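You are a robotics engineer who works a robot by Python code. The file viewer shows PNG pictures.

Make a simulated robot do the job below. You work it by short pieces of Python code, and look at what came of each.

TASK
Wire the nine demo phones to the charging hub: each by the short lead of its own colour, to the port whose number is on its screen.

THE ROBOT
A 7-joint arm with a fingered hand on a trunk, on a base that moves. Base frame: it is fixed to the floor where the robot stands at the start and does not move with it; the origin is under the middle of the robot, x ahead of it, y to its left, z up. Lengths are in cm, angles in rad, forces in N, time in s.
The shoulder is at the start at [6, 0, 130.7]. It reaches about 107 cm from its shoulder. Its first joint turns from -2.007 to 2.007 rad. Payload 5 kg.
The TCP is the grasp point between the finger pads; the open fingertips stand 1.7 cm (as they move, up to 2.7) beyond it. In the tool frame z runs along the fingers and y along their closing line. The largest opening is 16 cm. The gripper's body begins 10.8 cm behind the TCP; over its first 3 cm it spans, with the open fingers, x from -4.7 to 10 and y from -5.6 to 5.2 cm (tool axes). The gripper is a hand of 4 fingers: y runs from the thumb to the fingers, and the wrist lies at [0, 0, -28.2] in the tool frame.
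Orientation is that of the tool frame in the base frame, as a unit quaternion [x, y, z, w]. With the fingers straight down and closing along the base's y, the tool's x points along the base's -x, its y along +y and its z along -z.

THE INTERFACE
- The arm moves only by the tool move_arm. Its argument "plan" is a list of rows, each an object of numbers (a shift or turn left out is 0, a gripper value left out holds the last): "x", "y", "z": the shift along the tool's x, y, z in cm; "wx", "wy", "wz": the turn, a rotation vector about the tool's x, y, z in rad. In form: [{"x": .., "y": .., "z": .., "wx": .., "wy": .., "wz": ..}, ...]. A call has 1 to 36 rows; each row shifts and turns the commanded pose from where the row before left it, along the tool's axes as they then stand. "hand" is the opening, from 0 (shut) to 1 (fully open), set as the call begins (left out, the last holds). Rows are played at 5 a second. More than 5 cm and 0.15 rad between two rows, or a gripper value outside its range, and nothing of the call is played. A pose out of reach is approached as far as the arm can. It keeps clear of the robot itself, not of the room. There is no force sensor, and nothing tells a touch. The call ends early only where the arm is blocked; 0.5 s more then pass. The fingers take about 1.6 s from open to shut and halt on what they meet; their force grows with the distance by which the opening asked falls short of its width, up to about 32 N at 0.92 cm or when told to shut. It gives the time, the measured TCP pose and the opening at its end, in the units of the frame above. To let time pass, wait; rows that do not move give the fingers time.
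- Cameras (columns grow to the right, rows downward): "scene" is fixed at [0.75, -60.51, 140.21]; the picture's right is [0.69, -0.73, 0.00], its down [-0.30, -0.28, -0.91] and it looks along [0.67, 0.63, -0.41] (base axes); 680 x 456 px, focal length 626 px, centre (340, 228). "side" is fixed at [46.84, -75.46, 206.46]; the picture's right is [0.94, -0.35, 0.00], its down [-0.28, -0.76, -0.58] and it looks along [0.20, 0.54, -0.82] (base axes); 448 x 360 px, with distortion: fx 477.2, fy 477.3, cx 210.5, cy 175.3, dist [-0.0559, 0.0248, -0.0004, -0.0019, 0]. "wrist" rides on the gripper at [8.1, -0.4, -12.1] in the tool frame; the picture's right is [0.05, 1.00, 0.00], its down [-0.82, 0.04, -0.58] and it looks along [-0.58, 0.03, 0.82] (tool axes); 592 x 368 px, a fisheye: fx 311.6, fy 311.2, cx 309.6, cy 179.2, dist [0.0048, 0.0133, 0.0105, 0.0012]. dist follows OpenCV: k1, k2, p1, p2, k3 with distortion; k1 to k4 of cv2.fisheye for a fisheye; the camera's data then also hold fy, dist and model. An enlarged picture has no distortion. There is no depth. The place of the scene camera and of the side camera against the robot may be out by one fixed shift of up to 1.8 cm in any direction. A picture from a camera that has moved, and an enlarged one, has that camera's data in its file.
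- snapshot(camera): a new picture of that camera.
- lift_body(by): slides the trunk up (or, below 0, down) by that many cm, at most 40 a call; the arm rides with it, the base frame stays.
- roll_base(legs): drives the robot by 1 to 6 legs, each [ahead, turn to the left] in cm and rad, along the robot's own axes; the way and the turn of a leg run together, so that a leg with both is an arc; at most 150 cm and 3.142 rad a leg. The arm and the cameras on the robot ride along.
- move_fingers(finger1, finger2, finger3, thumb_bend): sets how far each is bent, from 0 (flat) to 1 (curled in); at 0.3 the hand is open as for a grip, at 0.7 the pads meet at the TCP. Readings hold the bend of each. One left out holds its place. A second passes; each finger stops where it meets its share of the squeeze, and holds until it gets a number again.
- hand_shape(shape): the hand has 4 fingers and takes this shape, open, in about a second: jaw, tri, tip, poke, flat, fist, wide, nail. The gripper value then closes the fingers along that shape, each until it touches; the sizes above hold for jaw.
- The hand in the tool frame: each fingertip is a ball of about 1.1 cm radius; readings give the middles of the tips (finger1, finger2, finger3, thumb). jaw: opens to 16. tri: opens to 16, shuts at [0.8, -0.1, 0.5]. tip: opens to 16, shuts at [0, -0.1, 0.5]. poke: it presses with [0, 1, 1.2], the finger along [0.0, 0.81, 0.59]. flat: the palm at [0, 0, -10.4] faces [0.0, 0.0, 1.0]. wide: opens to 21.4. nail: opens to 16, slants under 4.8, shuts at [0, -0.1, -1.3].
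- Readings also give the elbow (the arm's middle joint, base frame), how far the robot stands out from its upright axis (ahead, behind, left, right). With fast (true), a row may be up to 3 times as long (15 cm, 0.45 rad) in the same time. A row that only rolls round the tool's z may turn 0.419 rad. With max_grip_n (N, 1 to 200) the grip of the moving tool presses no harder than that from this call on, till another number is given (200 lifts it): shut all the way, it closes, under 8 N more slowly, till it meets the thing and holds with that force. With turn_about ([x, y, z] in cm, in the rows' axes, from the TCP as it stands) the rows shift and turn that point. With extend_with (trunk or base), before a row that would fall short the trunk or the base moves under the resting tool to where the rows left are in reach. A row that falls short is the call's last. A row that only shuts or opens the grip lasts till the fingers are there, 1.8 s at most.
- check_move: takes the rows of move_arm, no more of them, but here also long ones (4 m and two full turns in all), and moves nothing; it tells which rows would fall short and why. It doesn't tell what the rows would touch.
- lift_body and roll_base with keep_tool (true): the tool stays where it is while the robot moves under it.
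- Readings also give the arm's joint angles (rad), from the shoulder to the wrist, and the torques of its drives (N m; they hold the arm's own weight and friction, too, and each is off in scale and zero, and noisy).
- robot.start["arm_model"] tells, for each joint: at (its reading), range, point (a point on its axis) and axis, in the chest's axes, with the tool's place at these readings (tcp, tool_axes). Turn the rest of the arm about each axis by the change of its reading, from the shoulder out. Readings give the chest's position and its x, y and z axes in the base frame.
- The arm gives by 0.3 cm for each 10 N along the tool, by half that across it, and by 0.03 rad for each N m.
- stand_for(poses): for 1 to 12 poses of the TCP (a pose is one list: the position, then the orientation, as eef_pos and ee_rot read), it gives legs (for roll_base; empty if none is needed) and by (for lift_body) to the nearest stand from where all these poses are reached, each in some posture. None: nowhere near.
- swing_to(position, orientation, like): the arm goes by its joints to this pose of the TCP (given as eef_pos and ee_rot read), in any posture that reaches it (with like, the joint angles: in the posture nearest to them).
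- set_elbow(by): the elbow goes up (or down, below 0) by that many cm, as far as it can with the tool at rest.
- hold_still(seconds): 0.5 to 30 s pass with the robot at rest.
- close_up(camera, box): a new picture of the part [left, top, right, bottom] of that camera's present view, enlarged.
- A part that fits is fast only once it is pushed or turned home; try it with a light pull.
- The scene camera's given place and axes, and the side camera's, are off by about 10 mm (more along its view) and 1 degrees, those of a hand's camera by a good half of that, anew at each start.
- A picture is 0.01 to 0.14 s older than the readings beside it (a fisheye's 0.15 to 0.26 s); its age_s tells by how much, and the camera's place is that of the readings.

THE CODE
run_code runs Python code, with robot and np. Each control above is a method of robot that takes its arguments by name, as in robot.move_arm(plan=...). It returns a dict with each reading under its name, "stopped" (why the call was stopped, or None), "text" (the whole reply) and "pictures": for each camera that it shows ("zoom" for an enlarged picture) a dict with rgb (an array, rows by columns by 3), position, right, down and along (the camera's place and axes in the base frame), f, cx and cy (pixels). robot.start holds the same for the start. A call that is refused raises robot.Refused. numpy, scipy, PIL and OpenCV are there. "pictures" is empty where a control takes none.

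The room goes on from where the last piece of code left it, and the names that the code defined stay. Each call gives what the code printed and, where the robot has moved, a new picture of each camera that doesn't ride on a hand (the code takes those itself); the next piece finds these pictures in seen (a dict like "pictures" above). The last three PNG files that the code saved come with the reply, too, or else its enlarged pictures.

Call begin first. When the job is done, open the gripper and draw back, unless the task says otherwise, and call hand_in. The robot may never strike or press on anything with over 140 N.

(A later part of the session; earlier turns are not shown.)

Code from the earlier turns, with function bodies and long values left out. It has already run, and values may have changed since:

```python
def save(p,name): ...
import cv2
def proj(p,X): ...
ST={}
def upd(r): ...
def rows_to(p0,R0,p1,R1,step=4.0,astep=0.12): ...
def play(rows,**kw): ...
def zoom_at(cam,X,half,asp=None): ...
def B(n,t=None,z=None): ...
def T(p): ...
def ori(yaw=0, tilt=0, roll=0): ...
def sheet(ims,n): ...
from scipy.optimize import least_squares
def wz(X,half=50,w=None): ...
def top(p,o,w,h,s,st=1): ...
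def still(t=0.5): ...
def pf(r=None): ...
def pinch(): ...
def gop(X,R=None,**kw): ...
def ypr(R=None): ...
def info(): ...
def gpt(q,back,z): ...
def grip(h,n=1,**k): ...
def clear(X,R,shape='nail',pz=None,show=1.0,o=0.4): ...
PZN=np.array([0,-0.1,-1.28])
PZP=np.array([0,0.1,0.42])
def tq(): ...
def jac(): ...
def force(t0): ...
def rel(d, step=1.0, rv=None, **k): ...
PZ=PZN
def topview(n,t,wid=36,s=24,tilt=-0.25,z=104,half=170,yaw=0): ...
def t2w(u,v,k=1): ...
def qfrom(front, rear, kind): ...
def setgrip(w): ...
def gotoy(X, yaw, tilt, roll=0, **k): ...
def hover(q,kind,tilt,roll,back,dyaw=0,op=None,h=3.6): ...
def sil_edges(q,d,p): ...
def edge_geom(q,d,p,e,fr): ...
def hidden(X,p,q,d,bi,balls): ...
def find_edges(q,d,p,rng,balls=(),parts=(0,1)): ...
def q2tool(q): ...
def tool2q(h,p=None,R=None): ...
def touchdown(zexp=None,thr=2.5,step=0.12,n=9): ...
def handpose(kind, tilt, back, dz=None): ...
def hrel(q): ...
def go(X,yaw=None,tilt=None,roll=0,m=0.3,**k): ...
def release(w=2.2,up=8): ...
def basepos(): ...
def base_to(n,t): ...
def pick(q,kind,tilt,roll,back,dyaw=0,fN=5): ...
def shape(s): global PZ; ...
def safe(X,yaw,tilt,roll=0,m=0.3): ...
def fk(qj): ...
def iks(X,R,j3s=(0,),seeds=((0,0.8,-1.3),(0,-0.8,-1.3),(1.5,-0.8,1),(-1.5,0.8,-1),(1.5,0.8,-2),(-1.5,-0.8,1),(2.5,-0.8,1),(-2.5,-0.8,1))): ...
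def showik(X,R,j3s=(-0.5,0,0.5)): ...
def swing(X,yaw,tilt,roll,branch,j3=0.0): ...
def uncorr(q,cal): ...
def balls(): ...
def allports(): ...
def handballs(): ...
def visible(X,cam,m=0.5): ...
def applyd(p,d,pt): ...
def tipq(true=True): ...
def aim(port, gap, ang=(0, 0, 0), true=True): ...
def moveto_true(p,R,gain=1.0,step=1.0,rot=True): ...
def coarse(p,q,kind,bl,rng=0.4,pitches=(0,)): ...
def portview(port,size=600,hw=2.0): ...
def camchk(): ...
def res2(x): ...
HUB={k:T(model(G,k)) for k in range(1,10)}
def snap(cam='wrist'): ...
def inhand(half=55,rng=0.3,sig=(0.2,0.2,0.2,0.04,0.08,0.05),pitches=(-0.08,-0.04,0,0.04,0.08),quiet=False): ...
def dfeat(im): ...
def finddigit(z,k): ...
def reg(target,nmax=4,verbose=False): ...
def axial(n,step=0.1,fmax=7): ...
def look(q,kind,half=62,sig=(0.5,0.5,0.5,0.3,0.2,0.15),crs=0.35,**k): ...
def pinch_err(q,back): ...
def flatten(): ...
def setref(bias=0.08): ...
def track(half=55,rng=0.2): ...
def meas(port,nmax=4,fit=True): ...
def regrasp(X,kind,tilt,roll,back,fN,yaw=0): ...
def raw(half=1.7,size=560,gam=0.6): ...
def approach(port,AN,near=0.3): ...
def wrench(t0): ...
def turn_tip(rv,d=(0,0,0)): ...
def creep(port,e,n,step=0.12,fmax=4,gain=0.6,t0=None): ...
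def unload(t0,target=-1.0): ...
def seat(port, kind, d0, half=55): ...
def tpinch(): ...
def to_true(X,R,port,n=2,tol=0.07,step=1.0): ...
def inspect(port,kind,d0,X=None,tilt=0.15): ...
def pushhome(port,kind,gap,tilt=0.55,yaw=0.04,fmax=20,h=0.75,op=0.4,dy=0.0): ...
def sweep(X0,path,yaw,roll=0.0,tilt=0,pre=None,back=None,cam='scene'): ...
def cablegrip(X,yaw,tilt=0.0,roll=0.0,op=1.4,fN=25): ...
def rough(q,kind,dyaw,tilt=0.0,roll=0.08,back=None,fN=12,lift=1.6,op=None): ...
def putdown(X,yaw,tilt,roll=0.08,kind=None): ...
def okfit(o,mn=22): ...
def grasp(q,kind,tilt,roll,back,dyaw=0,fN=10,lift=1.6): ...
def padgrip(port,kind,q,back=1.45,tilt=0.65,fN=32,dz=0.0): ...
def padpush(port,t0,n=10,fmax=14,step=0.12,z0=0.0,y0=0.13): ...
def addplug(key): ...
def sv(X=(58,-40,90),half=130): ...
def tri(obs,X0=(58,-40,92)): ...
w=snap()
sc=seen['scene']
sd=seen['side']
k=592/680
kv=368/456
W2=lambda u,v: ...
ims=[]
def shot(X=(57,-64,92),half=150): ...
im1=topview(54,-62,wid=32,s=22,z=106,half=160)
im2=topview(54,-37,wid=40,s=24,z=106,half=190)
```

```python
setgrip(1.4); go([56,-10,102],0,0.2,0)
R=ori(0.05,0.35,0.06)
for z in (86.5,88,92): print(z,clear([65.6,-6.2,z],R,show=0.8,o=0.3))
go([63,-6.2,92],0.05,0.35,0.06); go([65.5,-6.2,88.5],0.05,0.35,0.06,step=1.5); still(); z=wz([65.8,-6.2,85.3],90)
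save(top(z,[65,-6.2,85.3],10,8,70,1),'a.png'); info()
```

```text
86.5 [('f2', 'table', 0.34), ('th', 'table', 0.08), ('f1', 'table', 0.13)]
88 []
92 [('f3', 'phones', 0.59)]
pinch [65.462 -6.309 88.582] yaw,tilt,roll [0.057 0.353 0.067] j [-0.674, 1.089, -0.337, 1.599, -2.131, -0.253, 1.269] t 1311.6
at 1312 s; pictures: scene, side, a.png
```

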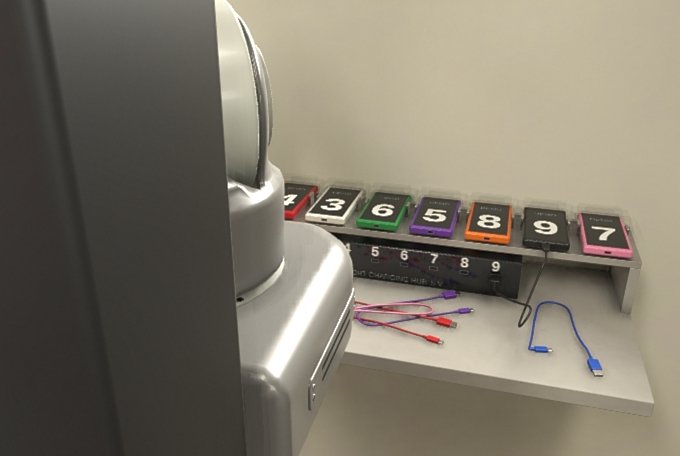

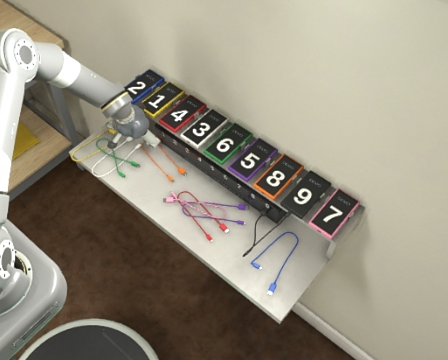

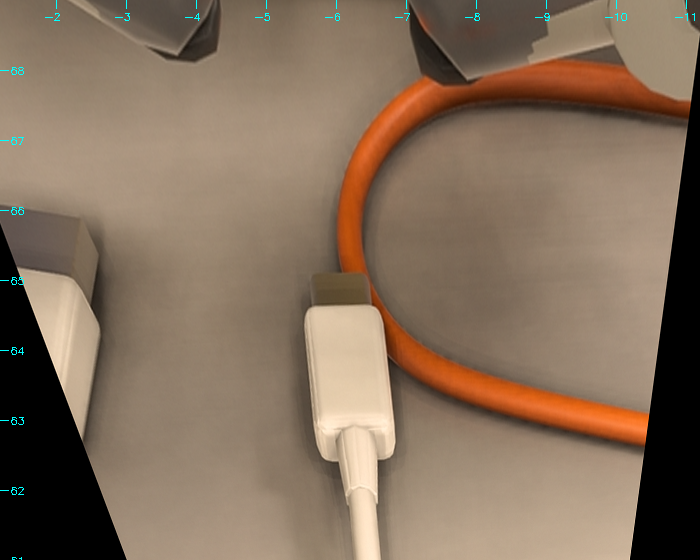

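```python
gop(np.array([65.75,-6.1,87.2]),ori(0.05,0.35,0.06),step=0.7); still(); touchdown(); grip(0.0,max_grip_n=25); still(1); pf(); rel([0,0,0.8]); rel([0,0,0.8]); still(); a=raw(half=3,size=400)
rel([-0.3,-0.5,2.5],0.7); still(); b=raw(half=3,size=400)
ST['yaw']=0.05; go([62,-10,96],0.0,0.2,0.0,step=1.2); go([61,-18,104],0,0.1,0,step=1.2); go([60,-22,110],0,0.0,0,step=1.2); still(1)
save(np.hstack([a,b]),'a.png'); save(snap(),'b.png'); info()
```

```text
touch [65.833 -6.063 86.552] [-0.342 -0.852  3.893]
nail 0.0 [0.03, 0.76, 0.22, 0.86] [[3.01, 12.27, -1.34], [-0.04, 0.56, -1.19], [-3.04, 10.02, 0.33], [0.03, -0.97, -1.58]]
pinch [ 60.136 -21.921 110.227] yaw,tilt,roll [-0.002  0.001  0.   ] j [-0.675, 0.709, -0.677, 1.703, -2.313, -1.079, 1.665] t 1331.8
at 1332 s; pictures: scene, side, a.png, b.png
```

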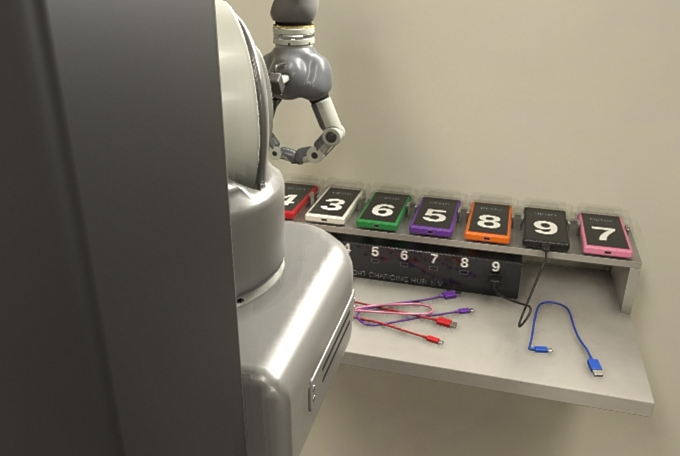

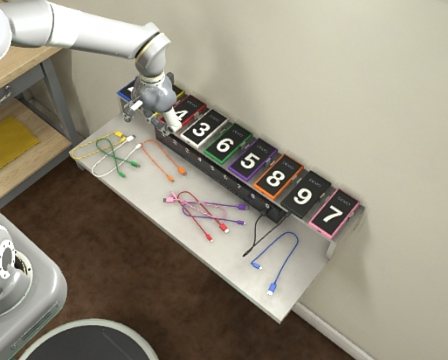

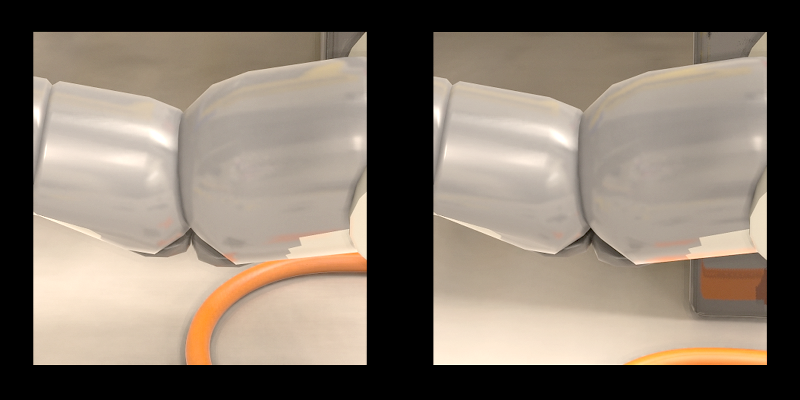

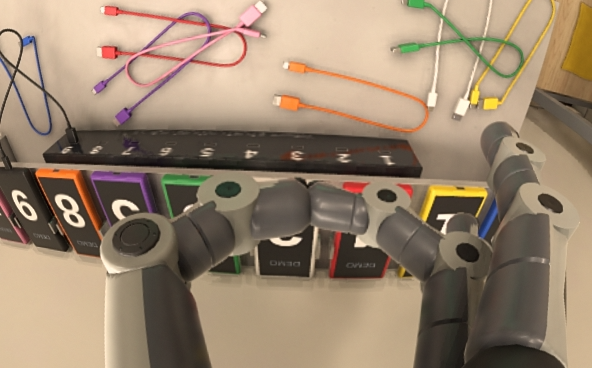

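```python
setgrip(14); im=topview(54,-10,wid=42,s=24,z=106,half=190); save(im,'a.png')
for tl in (0.15,0.2,0.25): print(tl,clear([65.7,-6.2,86.5],ori(0.0,tl,0.09),show=1.0,o=0.3))
```

```text
0.15 [('f2', 'table', 0.39), ('th', 'table', 0.02), ('f3', 'shelf', 0.67), ('f3', 'phones', 0.35)]
0.2 [('f2', 'table', 0.39), ('th', 'table', 0.02), ('f1', 'table', 0.94), ('f3', 'shelf', 0.94), ('f3', 'phones', 0.71)]
0.25 [('f2', 'table', 0.39), ('th', 'table', 0.02), ('f1', 'table', 0.79)]
at 1336 s; pictures: scene, side, a.png
```

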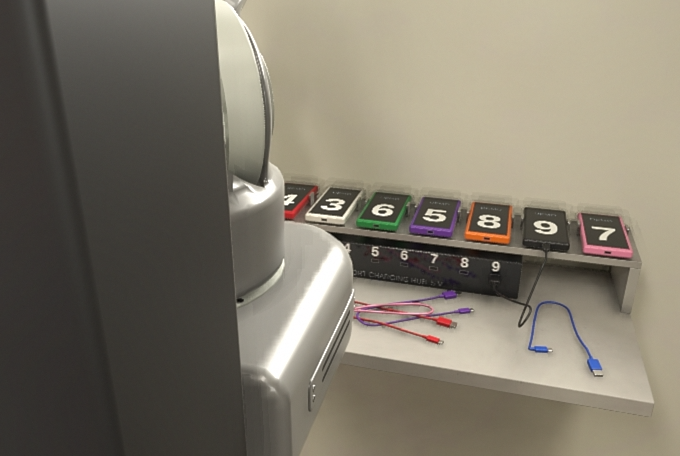

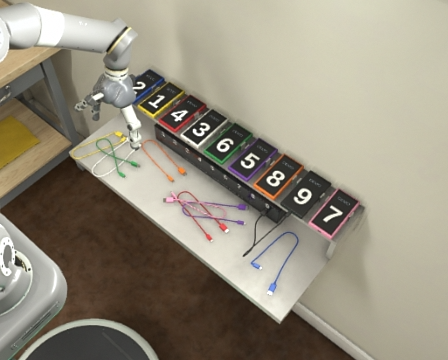

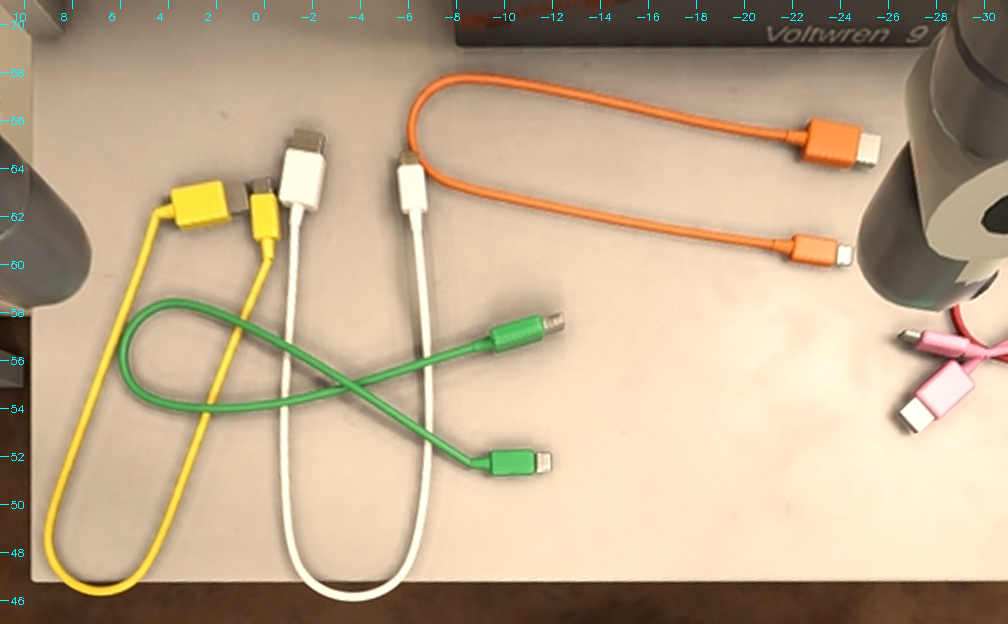

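```python
setgrip(1.4); ST['yaw']=0; go([62,-6.2,94],0.0,0.2,0.08); go([65.6,-6.2,88.3],0.0,0.2,0.08,step=1.5); gop(np.array([65.7,-6.1,87.1]),ori(0.0,0.2,0.08),step=0.7); still(); touchdown(thr=3.5); a=raw(half=2.2,size=400)
grip(0.0,max_grip_n=25); still(1); pf(); b=raw(half=2.2,size=400); rel([0,0,0.8]); rel([-0.3,0,0.8]); still(); c=raw(half=2.2,size=400)
save(np.hstack([a,b,c]),'a.png'); info()
```

```text
touch [65.65  -6.38  86.281] [-0.549 -1.888  5.585]
nail 0.0 [0.14, 0.76, 0.18, 0.85] [[3.03, 11.15, -0.42], [-0.03, 0.6, -1.12], [-3.08, 10.49, 0.02], [-0.03, -1.05, -1.29]]
pinch [65.454 -6.388 87.689] yaw,tilt,roll [0.002 0.203 0.084] j [-0.707, 1.162, -0.45, 1.468, -2.11, -0.56, 1.513] t 1355.7
at 1356 s; pictures: scene, side, a.png
```

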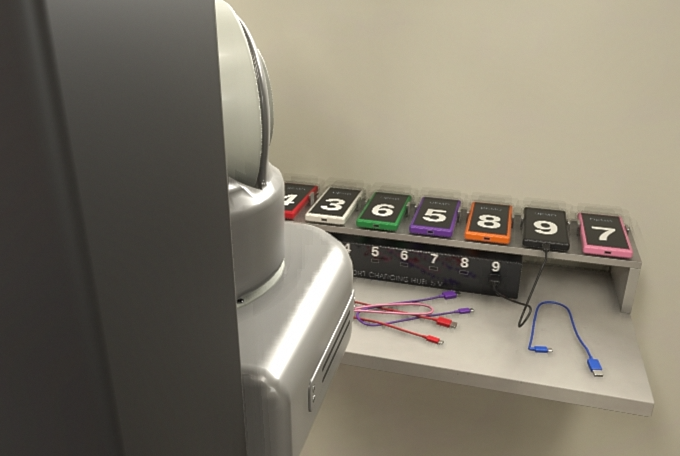

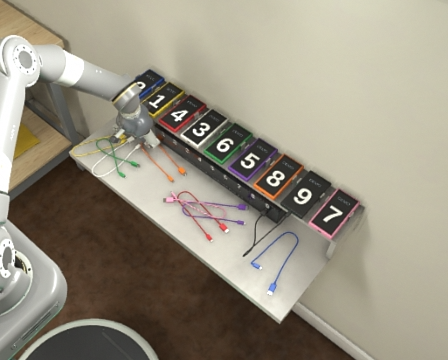

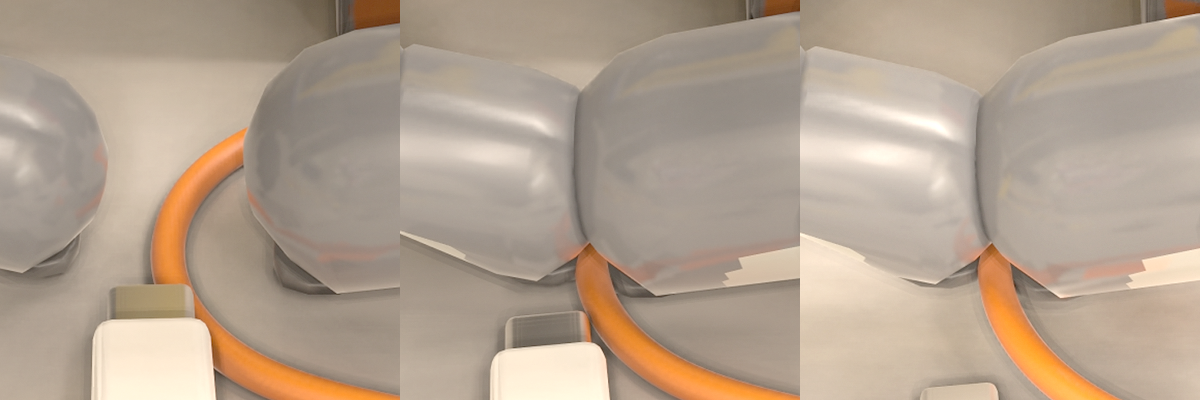

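```python
go([63.5,-8,91],0,0.2,0.05,step=0.8); go([62,-12,98],0,0.1,0,step=1.2); go([61,-20,106],0,0.0,0,step=1.2); go([61,-24,110],0,0.0,0,step=1.2); still(1)
a=snap()['rgb']; go([62,-34,110],-1.57,0,0,step=1,astep=0.06); still(2)
save(np.hstack([zoom_at('scene',B([60,-36,95]),150)['rgb'],cv2.resize(snap()['rgb'],(680,456))]),'a.png'); save(a,'b.png'); info()
```

```text
pinch [ 62.195 -33.903 109.991] yaw,tilt,roll [-1.573 -0.001 -0.001] j [-0.602, 0.846, -0.922, 1.658, -2.04, -1.223, 2.93] t 1372.2
at 1372 s; pictures: scene, side, a.png, b.png
```

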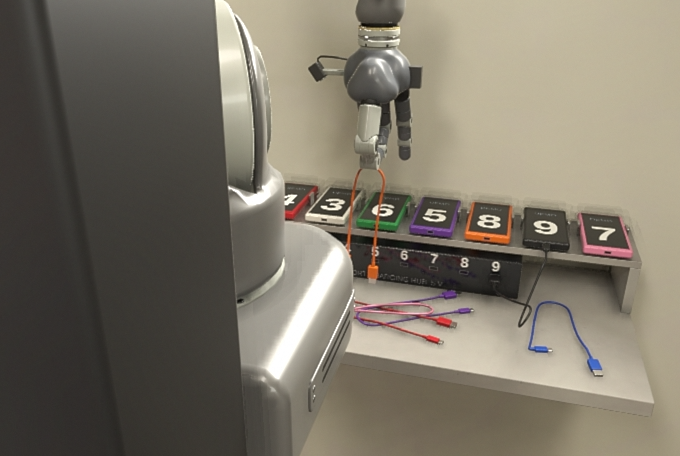

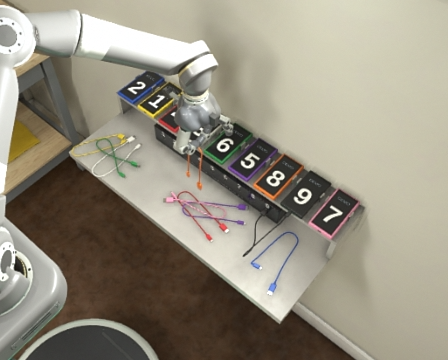

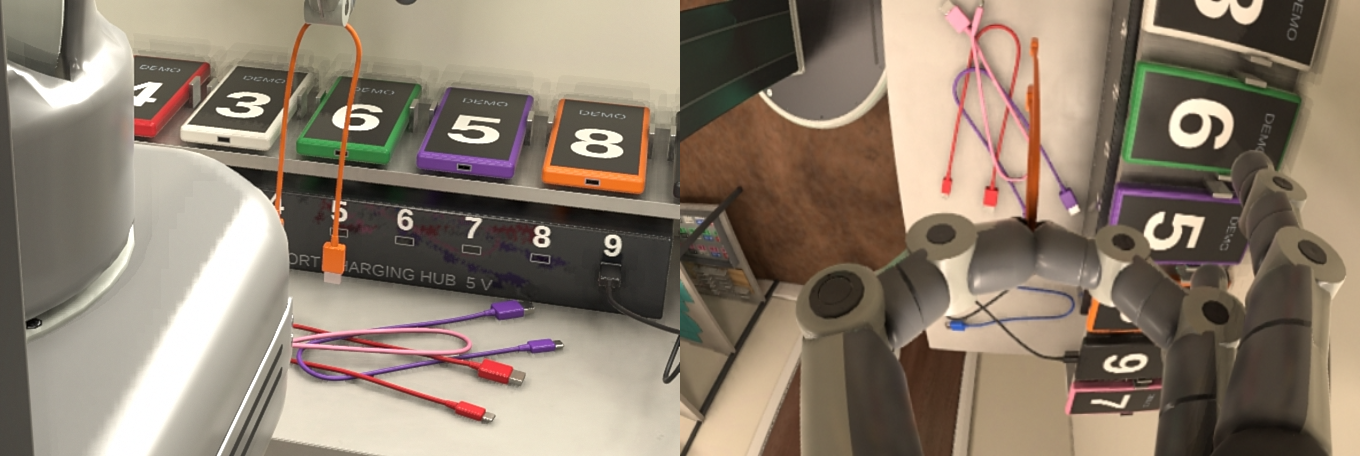

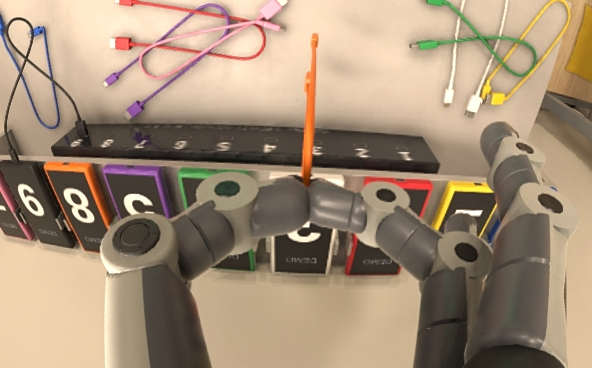

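```python
def layarc(n0,t,yaw,L=19.4,thmax=1.42,drag=1.0,dt=0.0):
    go([n0,t,86.4+L+2],yaw,0,0,step=1); still(1.5); rows=[]; p0,R=ST['p'],ST['R']
    for th in np.linspace(0.08,thmax,24):
        X=np.array([n0-L*np.sin(th)-drag*th/thmax,t+dt*np.sin(th),86.4+L*np.cos(th)-0.3*min(1,th*4)]); p1=B(X)-R@PZ; rows+=rows_to(p0,R,p1,R,1.5,0.1); p0=p1
    play(rows); still()
layarc(66.5,-34,-1.45); info(); a=zoom_at('scene',B([58,-36,88]),110)['rgb']
grip(3/16,max_grip_n=200); still(); rel([0,0,4],1.5); go([48,-34,106],-1.45,0,0); go([50,-34,106],0,-0.1,0); setgrip(14)
im2=topview(54,-34,wid=40,s=24,z=106,half=190); save(im2,'a.png'); save(a,'b.png')
```

```text
pinch [ 45.953 -34.127  89.22 ] yaw,tilt,roll [-1.453 -0.002 -0.001] j [-0.52, 0.967, -0.614, 2.138, -1.663, -0.597, 2.039] t 1381.2
at 1392 s; pictures: scene, side, a.png, b.png
```

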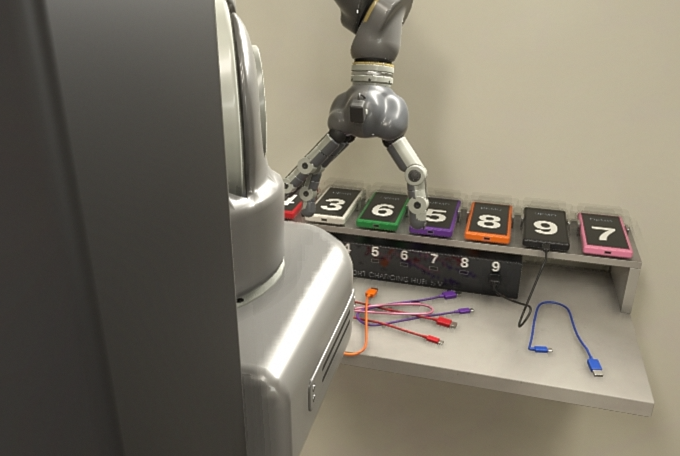

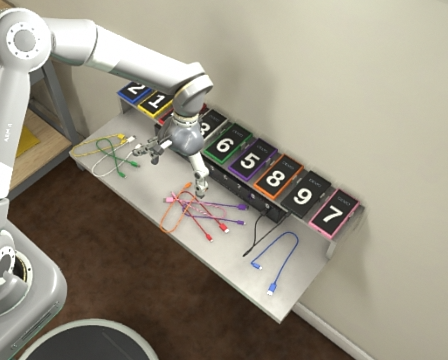

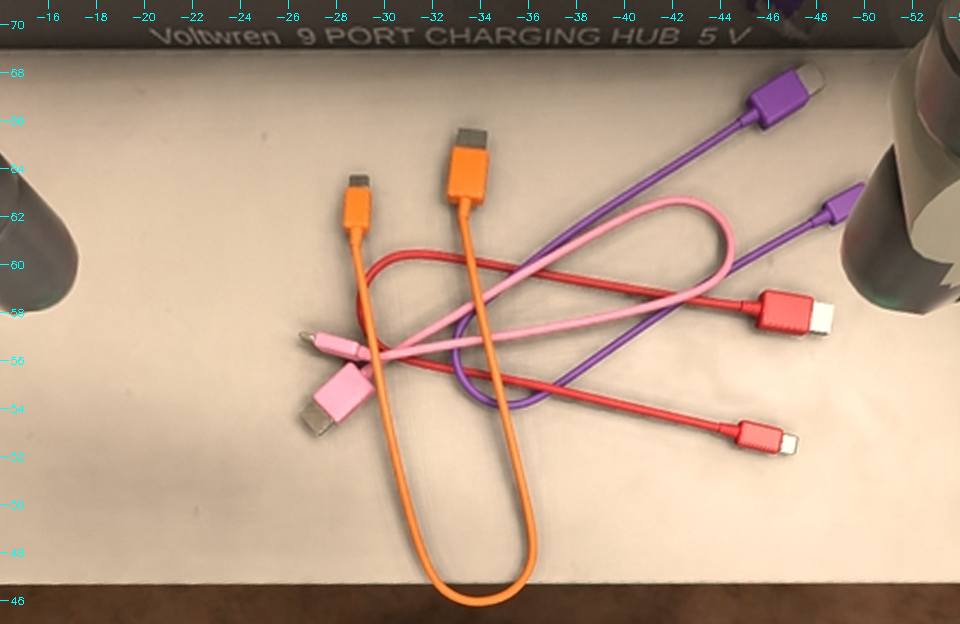

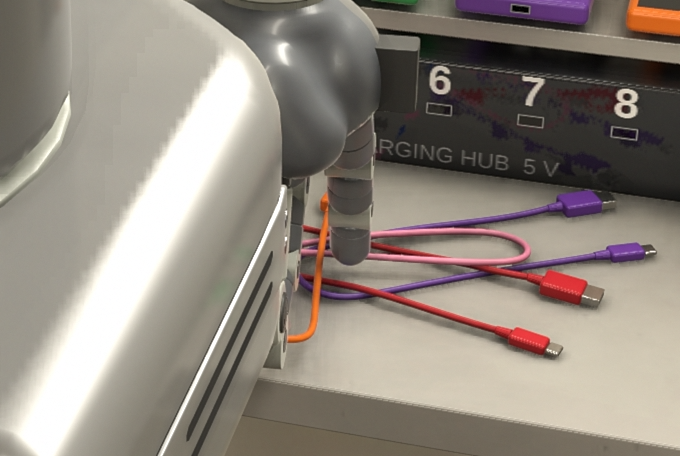

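```python
q=qfrom((473,129),(466,203),'A'); print(q); showik(gpt(q,2.3,86.5),ori(0.05,0.68,0.125),j3s=(-0.5,0))
setgrip(2.2); go([56,-34,98],0,0.68,0.1); info()
q,o=hover(q,'A',0.68,0.125,2.3,dyaw=0.12); okfit(o)
im=grasp(q,'A',0.68,0.125,2.3,dyaw=0.12); save(im,'a.png'); info()
```

```text
[ 64.706 -33.621  85.475  -0.094  -0.03    0.   ]
[-0.38  1.17 -0.5   2.03 -0.24 -0.96 -0.47] margin 0.53
[-0.38  1.17 -0.5   2.03  2.39  0.96  2.16] margin 0.47
[ 0.11  1.06  0.    2.03 -0.13 -0.74 -1.15] margin 0.53
[0.11 1.06 0.   2.03 2.63 0.74 1.6 ] margin 0.23
pinch [ 55.897 -34.24   98.214] yaw,tilt,roll [-0.004  0.675  0.102] j [-0.667, 0.944, -0.796, 2.361, -0.34, -1.011, -0.278] t 1397.7
clearance [('f1', 'table', 0.06)]
plug [ 64.94 -33.7   85.23  -0.11  -0.12  -0.01] fit 56/57 balls [-3.12  2.03  3.12] [-2.54 -2.36  2.8 ]
plug [ 64.87 -33.78  85.32  -0.11  -0.12   0.  ] fit 53/54 balls [-2.86  1.98  1.8 ] [-2.37 -2.42  1.51]
plug [ 64.94 -33.81  85.38  -0.11  -0.13  -0.  ] fit 52/53 balls [-2.69  2.26  1.81] [-2.23 -2.14  1.51]
plug [ 64.93 -33.68  85.38  -0.12  -0.12  -0.  ] fit 54/54 balls [-2.75  2.08  1.79] [-2.27 -2.32  1.5 ]
touch [ 62.705 -33.594  86.526] [ 0.395 -0.383  4.263]
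plug [ 64.98 -33.87  85.35  -0.11  -0.12  -0.  ] fit 47/49 balls [-2.57  2.09  1.07] [-2.16 -2.21  0.82]
nail 0.64 [0.22, 0.73, 0.22, 0.58] [[3.0, 10.09, 0.13], [-0.01, 1.31, -1.12], [-2.92, 10.16, 0.23], [0.02, -1.78, -1.22]]
in hand: tilt 0.642 yaw -0.017 roll -0.044 pos [-0.787 -0.286  0.848] fit 56 55 0.0025 balls [-1.83  1.51  1.18] [-1.86 -1.58  1.1 ]
pinch [ 62.826 -33.477  87.98 ] yaw,tilt,roll [0.01  0.681 0.127] j [-0.529, 1.206, -0.646, 2.053, -0.246, -0.995, -0.265] t 1416.2
at 1416 s; pictures: scene, side, a.png
```

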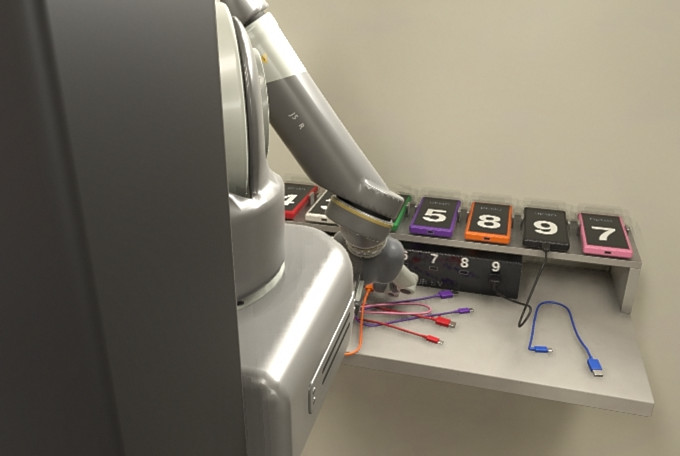

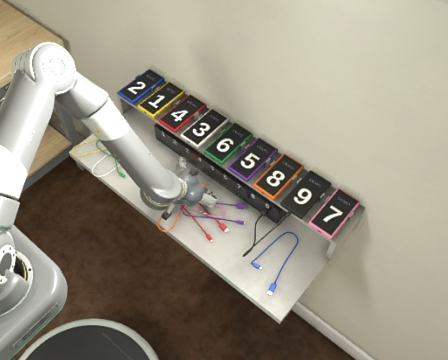

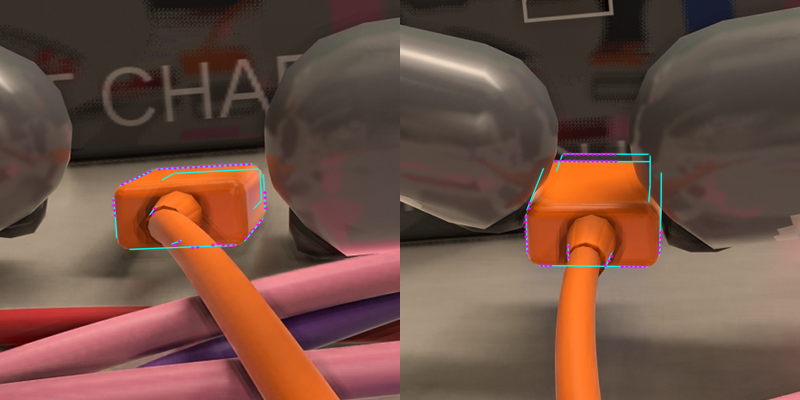

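```python
play([{}]*2,max_grip_n=32); still(); ST['yaw']=0
go([61,-38,92],0,0.5,0.06,step=1.2); go([59,-45,93],0,0.3,0.04,step=1.2); still(); flatten(); q,o=inhand(); q,o=inhand(); a=o['im']
setref(0.0); port=HUB[8]; AN=(0.04,0.01,0.03)
for g in (0.8,0,-0.4):
    p,R=aim(port,g,ang=AN); print(g,ypr(R),clear(T(p+R@PZ),R,o=0.1,show=0.8))
p,R=aim(port,4.0,ang=AN); gop(T(p+R@PZ),R,step=1.2); still()
e=approach(port,AN); save(np.hstack([cv2.resize(a,(560,560)),portview(port,size=560,hw=1.8),raw(half=1.8)]),'a.png'); info()
```

```text
fingers 12.93 [0.02, 0.73, 0.01, 0.58] [[3.02, 12.31, -1.36], [0.03, 1.24, -1.11], [-2.97, 12.48, -1.48], [0.02, -1.78, -1.22]]
in hand: tilt 0.632 yaw -0.009 roll -0.013 pos [-0.764 -0.318  0.847] fit 54 54 0.0026 balls [-1.81  1.53  1.13] [-1.84 -1.49  1.18]
in hand: tilt 0.631 yaw -0.004 roll -0.010 pos [-0.775 -0.299  0.856] fit 52 51 0.0018 balls [-1.82  1.52  1.13] [-1.86 -1.5   1.19]
0.8 [0.044 0.641 0.04 ] [('th', 'A9', 0.22)]
0 [0.044 0.641 0.04 ] [('th', 'A9', -0.05), ('f3', 'hub', 0.09), ('f3', 'shelf', 0.65)]
-0.4 [0.044 0.641 0.04 ] [('th', 'A9', -0.05), ('f3', 'hub', -0.23), ('f3', 'shelf', 0.28), ('f3', 'phones', 0.78)]
tip [-3.83 -0.13 -0.1 ] ang [0.04 0.01 0.03] | out 1.34 tilt 0.631 fit 0/0 reg 4 0.004
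hand [0.044 0.641 0.04 ] [('th', 'A9', 0.22), ('f3', 'hub', 0.81)]
tip [-0.92  0.03  0.15] ang [0.04 0.02 0.03] | out 1.34 tilt 0.631 fit 0/0 reg 4 0.003
tip [-0.27 -0.06 -0.03] ang [0.04 0.01 0.03] | out 1.34 tilt 0.631 fit 0/0 reg 4 0.004
pinch [ 66.067 -48.604  90.036] yaw,tilt,roll [0.045 0.646 0.041] j [-0.206, 1.185, -0.682, 1.874, -0.599, -0.956, -0.293] t 1427.4
at 1427 s; pictures: scene, side, a.png
```

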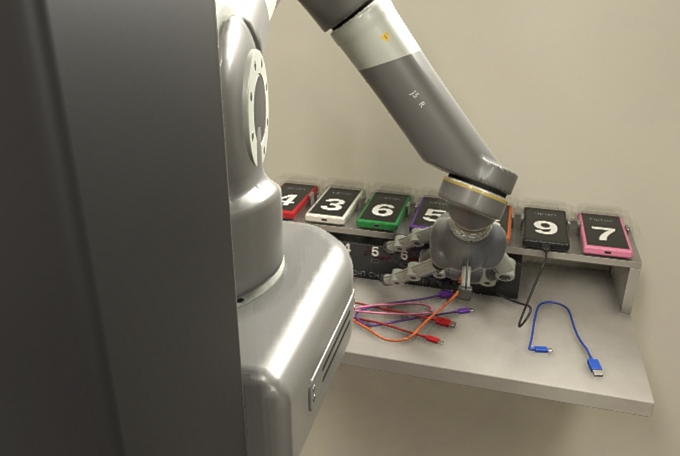

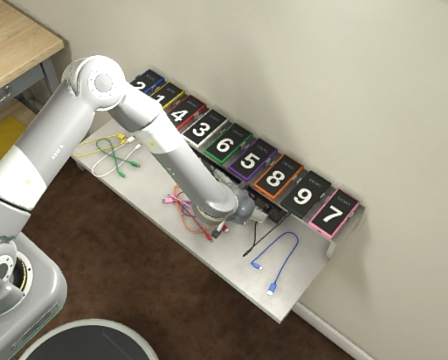

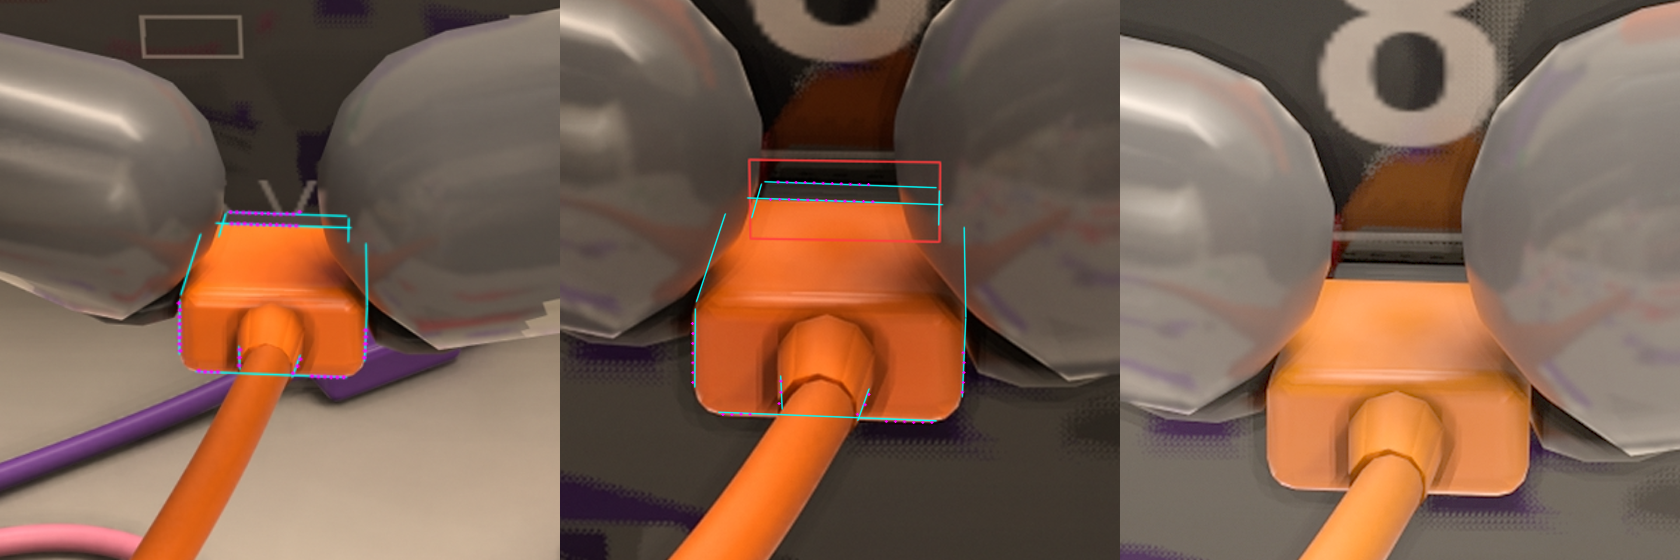

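```python
e,ims=creep(port,e,9,step=0.13,fmax=7.5)
save(sheet(ims,5),'a.png')
```

```text
F [-1.8  1.5  1.9] Mz -0.24 tip [-0.15 -0.03 -0.03] ang [0.04 0.02 0.03] | out 1.34 tilt 0.631 fit 0/0 reg 4 0.003
F [-2.8  0.3 -0.4] Mz -0.10 tip [-0.07 -0.01  0.01] ang [0.04 0.02 0.03] | out 1.34 tilt 0.631 fit 0/0 reg 4 0.002
F [-3.3  0.5  0.2] Mz -0.18 tip [ 0.02  0.01 -0.01] ang [0.04 0.02 0.03] | out 1.34 tilt 0.631 fit 0/0 reg 4 0.002
F [-5.   0.   0.5] Mz -0.13 tip [ 0.11  0.03 -0.01] ang [0.04 0.01 0.03] | out 1.34 tilt 0.631 fit 0/0 reg 4 0.002
F [-7.5  0.1 -0.1] Mz -0.21 tip [ 0.16  0.03 -0.01] ang [0.04 0.01 0.03] | out 1.34 tilt 0.631 fit 0/0 reg 4 0.003
F [-7.1 -0.2 -0.3] Mz -0.14 tip [ 0.21  0.03 -0.01] ang [0.04 0.01 0.03] | out 1.34 tilt 0.631 fit 0/0 reg 4 0.002
F [-8.9 -0.4  0.6] Mz -0.13 tip [ 0.26  0.03 -0.02] ang [0.04 0.01 0.03] | out 1.34 tilt 0.631 fit 0/0 reg 4 0.003
at 1434 s; pictures: scene, side, a.png
```

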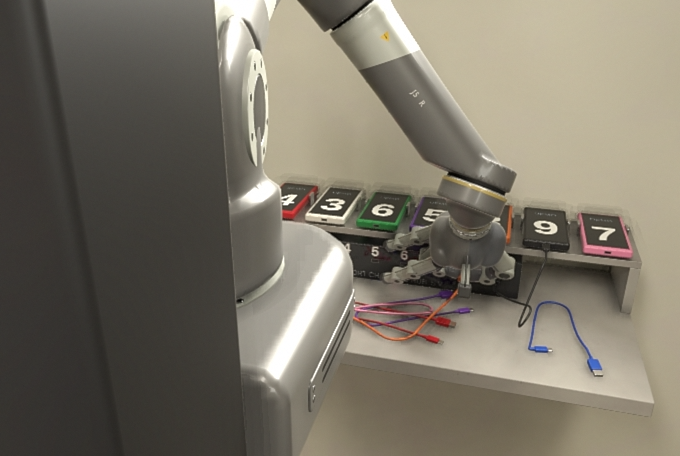

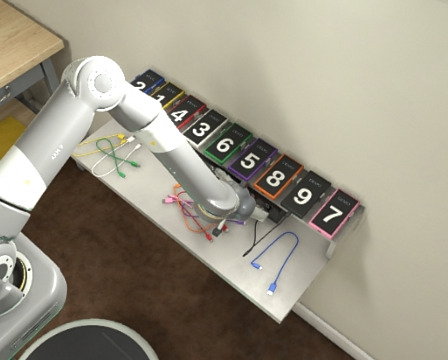

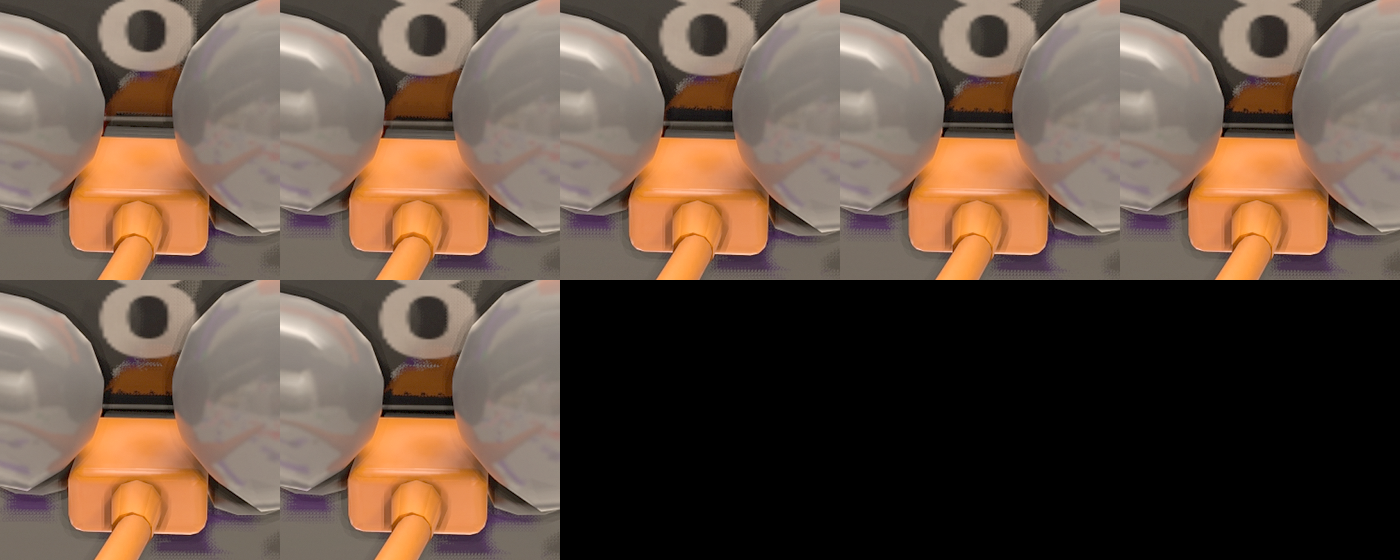

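```python
unload(ST['t0']); grip(1.9/16,max_grip_n=200); still(); pf(); q,o=seat(port,'A',0.3); gap=port[0]-q[0]; a=cv2.resize(o['im'],(280,280))
if o['good']>25 and gap<0.75:
    print(clear(port+[-3.46,-0.05,0.75],ori(0.04,0.55,0),o=0.1,show=0.6))
    ims=pushhome(port,'A',gap,fmax=15,op=0.4,dy=-0.05); save(sheet([a]+ims,4),'a.png')
else: save(a,'a.png')
```

```text
unloaded [ 0.6 -0.5  1.6 -0.3 -0.  -0.3]
nail 1.93 [0.01, 0.71, 0.0, 0.55] [[2.97, 12.49, -1.47], [-0.04, 2.0, -1.06], [-2.99, 12.46, -1.49], [0.03, -2.3, -1.37]]
gap to face 0.66 (in 0.24) ang [-0.01  0.08 -0.  ] fit 72/72
[('th', 'A9', -0.13), ('f3', 'hub', 0.34)]
nail 0.36 [0.01, 0.74, 0.02, 0.86] [[3.0, 12.53, -1.49], [-0.02, 1.16, -1.07], [-3.04, 12.49, -1.55], [-0.02, -1.51, -1.4]]
start [-4.43 -0.07  0.76]
F [0.2 0.4 0.8] Mz -0.09 [-4.17 -0.01  0.75]
F [-0.4  0.6  0.5] Mz -0.11 [-4.04 -0.07  0.84]
F [-0.5  0.3  0.7] Mz -0.07 [-3.94 -0.05  0.84]
F [-0.8  0.3  0.6] Mz -0.01 [-3.79 -0.11  0.7 ]
F [ 0.3 -0.2  0. ] Mz 0.00 [-3.56  0.02  0.68]
F [-0.7 -0.   1.1] Mz -0.08 [-3.37 -0.04  0.74]
F [-3.8  0.8  3.1] Mz -0.16 [-3.27  0.    0.75]
F [-3.5  0.3  2.8] Mz -0.04 [-3.08 -0.01  0.82]
F [-4.4  0.7  3.6] Mz -0.02 [-3.   -0.04  0.83]
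F [-3.6 -0.   0. ] Mz 0.15 [-2.75 -0.05  0.74]
F [-4.6 -0.7  0.1] Mz 0.36 [-2.68 -0.01  0.75]
F [-6.2 -0.7  0.8] Mz 0.49 [-2.57 -0.1   0.69]
F [-6.7  0.3  0.3] Mz 0.99 [-2.52  0.14  0.75]
F [-10.2   1.9   0.6] Mz 1.21 [-2.41  0.3   0.78]
F [-7.8 -1.3 -1.7] Mz 0.95 [-2.22 -0.2   0.71]
F [-12.9   0.9   1.5] Mz 1.16 [-2.14 -0.    0.77]
at 1469 s; pictures: scene, side, a.png
```

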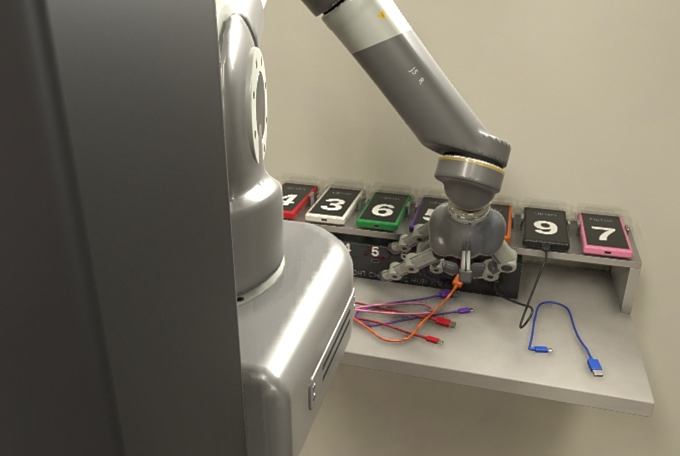

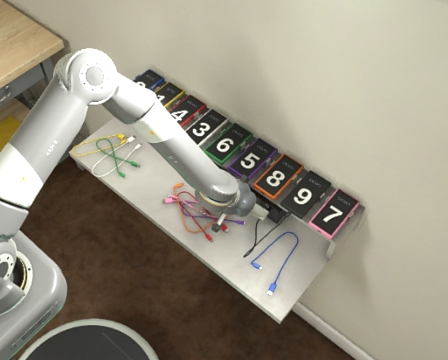

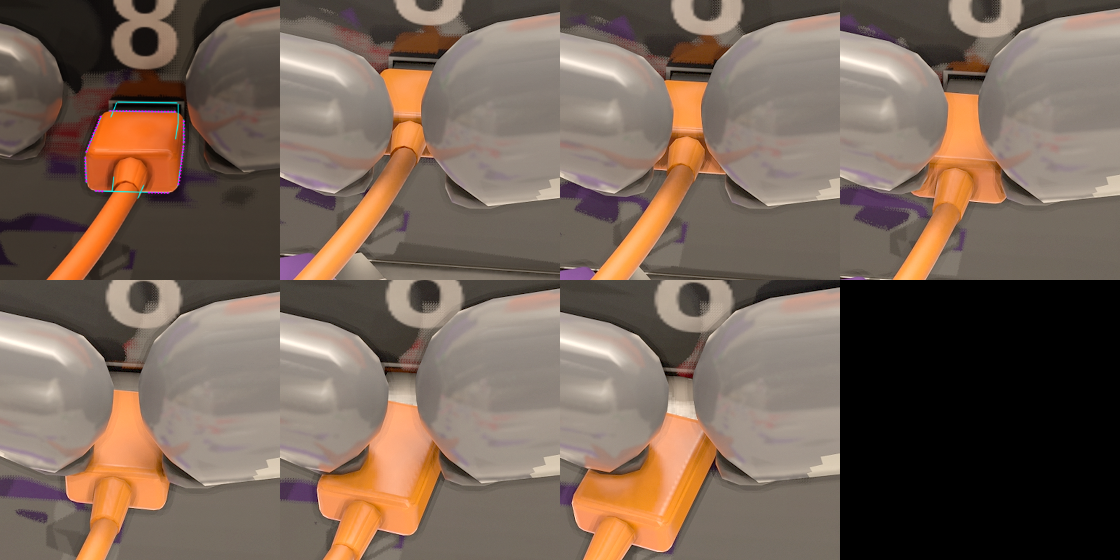

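```python
a=raw(half=3,size=500); save(np.hstack([a,cv2.resize(zoom_at('scene',B(port+[-2,0,-1]),50)['rgb'],(746,500))]),'a.png'); info(); save(snap(),'b.png')
```

```text
pinch [ 66.014 -48.765  91.089] yaw,tilt,roll [0.039 0.548 0.001] j [-0.246, 1.152, -0.714, 1.85, -0.81, -0.829, -0.175] t 1469.0
at 1469 s; pictures: a.png, b.png
```

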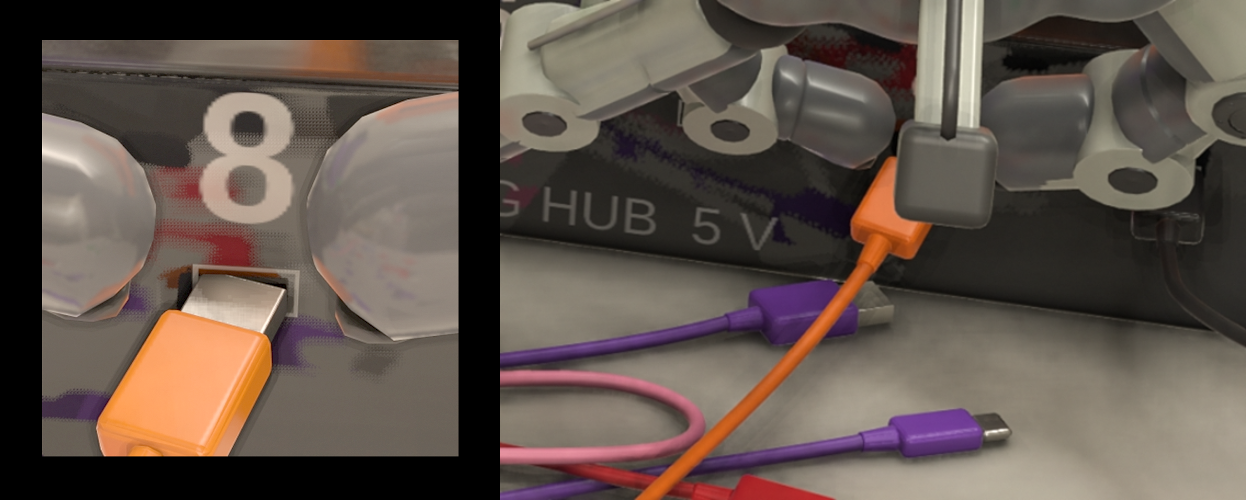

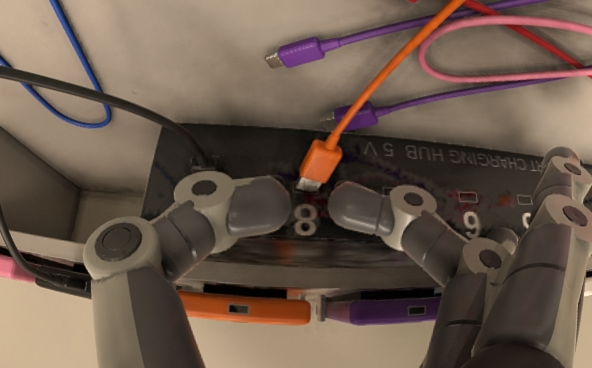

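```python
rel([-0.5,0,1.0],0.5); go([61,-48.5,97],0.04,0.5,0,step=1.5); go([53,-44,106],0.0,0.4,0)
PZT=np.array([0,-0.1,0.45])
def shape(s):
    global PZ
    if ST['r']['shape']!=s: upd(robot.hand_shape(shape=s)); still(2)
    PZ={'poke':PZP,'tip':PZT}.get(s,PZN); ST['shape']=s; pf()
shape('tip')
for w in (3.0,1.5,1.0): setgrip(w); still(); pf()
setgrip(1.5); still()
w=snap(); save(w,'a.png'); save(zoom_at('scene',B(pinch()+[0,0,4]),90),'b.png')
```

```text
tip 15.95 [0.01, 0.3, 0.01, 0.28] [[3.0, 12.53, -1.49], [0.02, 9.06, 0.62], [-3.0, 12.44, -1.4], [-0.02, -9.33, 0.43]]
tip 3.04 [0.02, 0.63, 0.02, 0.63] [[3.02, 12.2, -1.32], [0.08, 2.48, 0.66], [-3.03, 12.34, -1.4], [-0.02, -2.83, 0.53]]
tip 1.46 [0.03, 0.67, 0.01, 0.66] [[3.03, 12.19, -1.25], [-0.01, 1.82, 0.69], [-3.0, 12.57, -1.52], [0.04, -1.95, 0.4]]
tip 1.06 [0.03, 0.68, 0.02, 0.68] [[2.98, 12.25, -1.14], [0.02, 1.53, 0.54], [-2.99, 12.42, -1.46], [0.06, -1.8, 0.38]]
at 1484 s; pictures: scene, side, a.png, b.png
```

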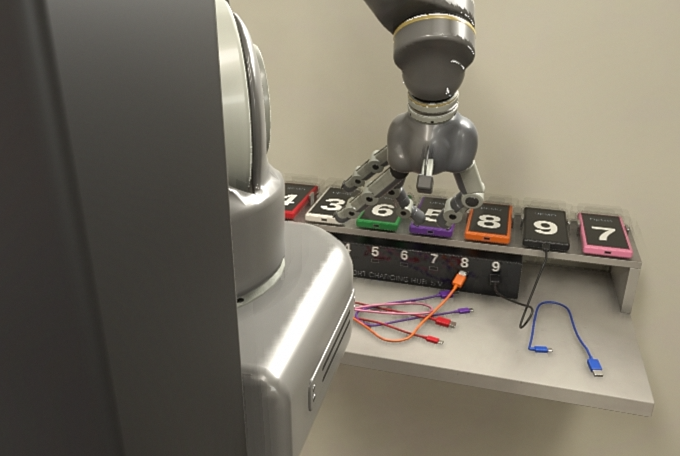

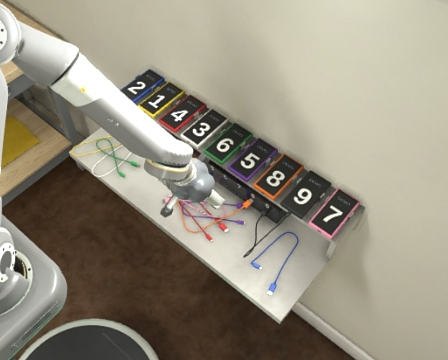

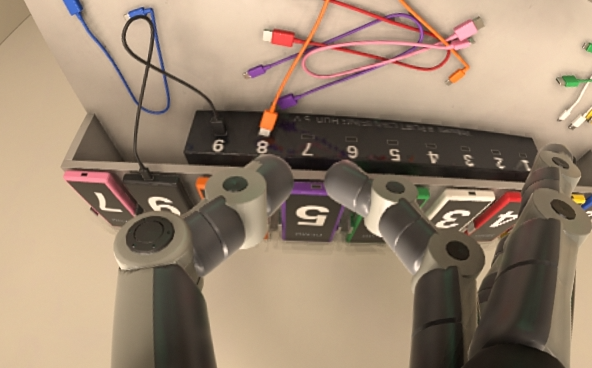

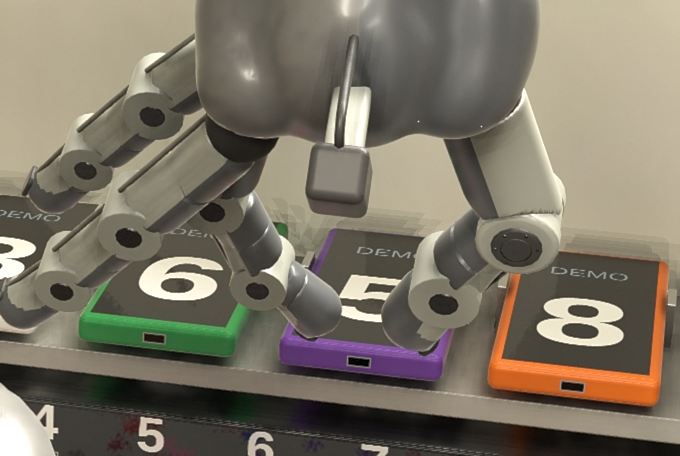

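```python
def onplane(w,uv,x):
    r=least_squares(lambda a:proj(w,w['pt']+w['Rt']@np.array([x,a[0],a[1]]))[0]-np.array(uv),[0,-2]); return r.x.round(2)
print([onplane(w,uv,x) for uv,x in (((234,184),1.25),((140,234),1.45),((395,187),1.1),((457,251),1.2))])
```

```text
[array([-3.24, -1.53]), array([-5.99, -4.93]), array([ 3.63, -1.02]), array([ 5.13, -4.91])]
at 1484 s; pictures: none, as the robot has not moved
```

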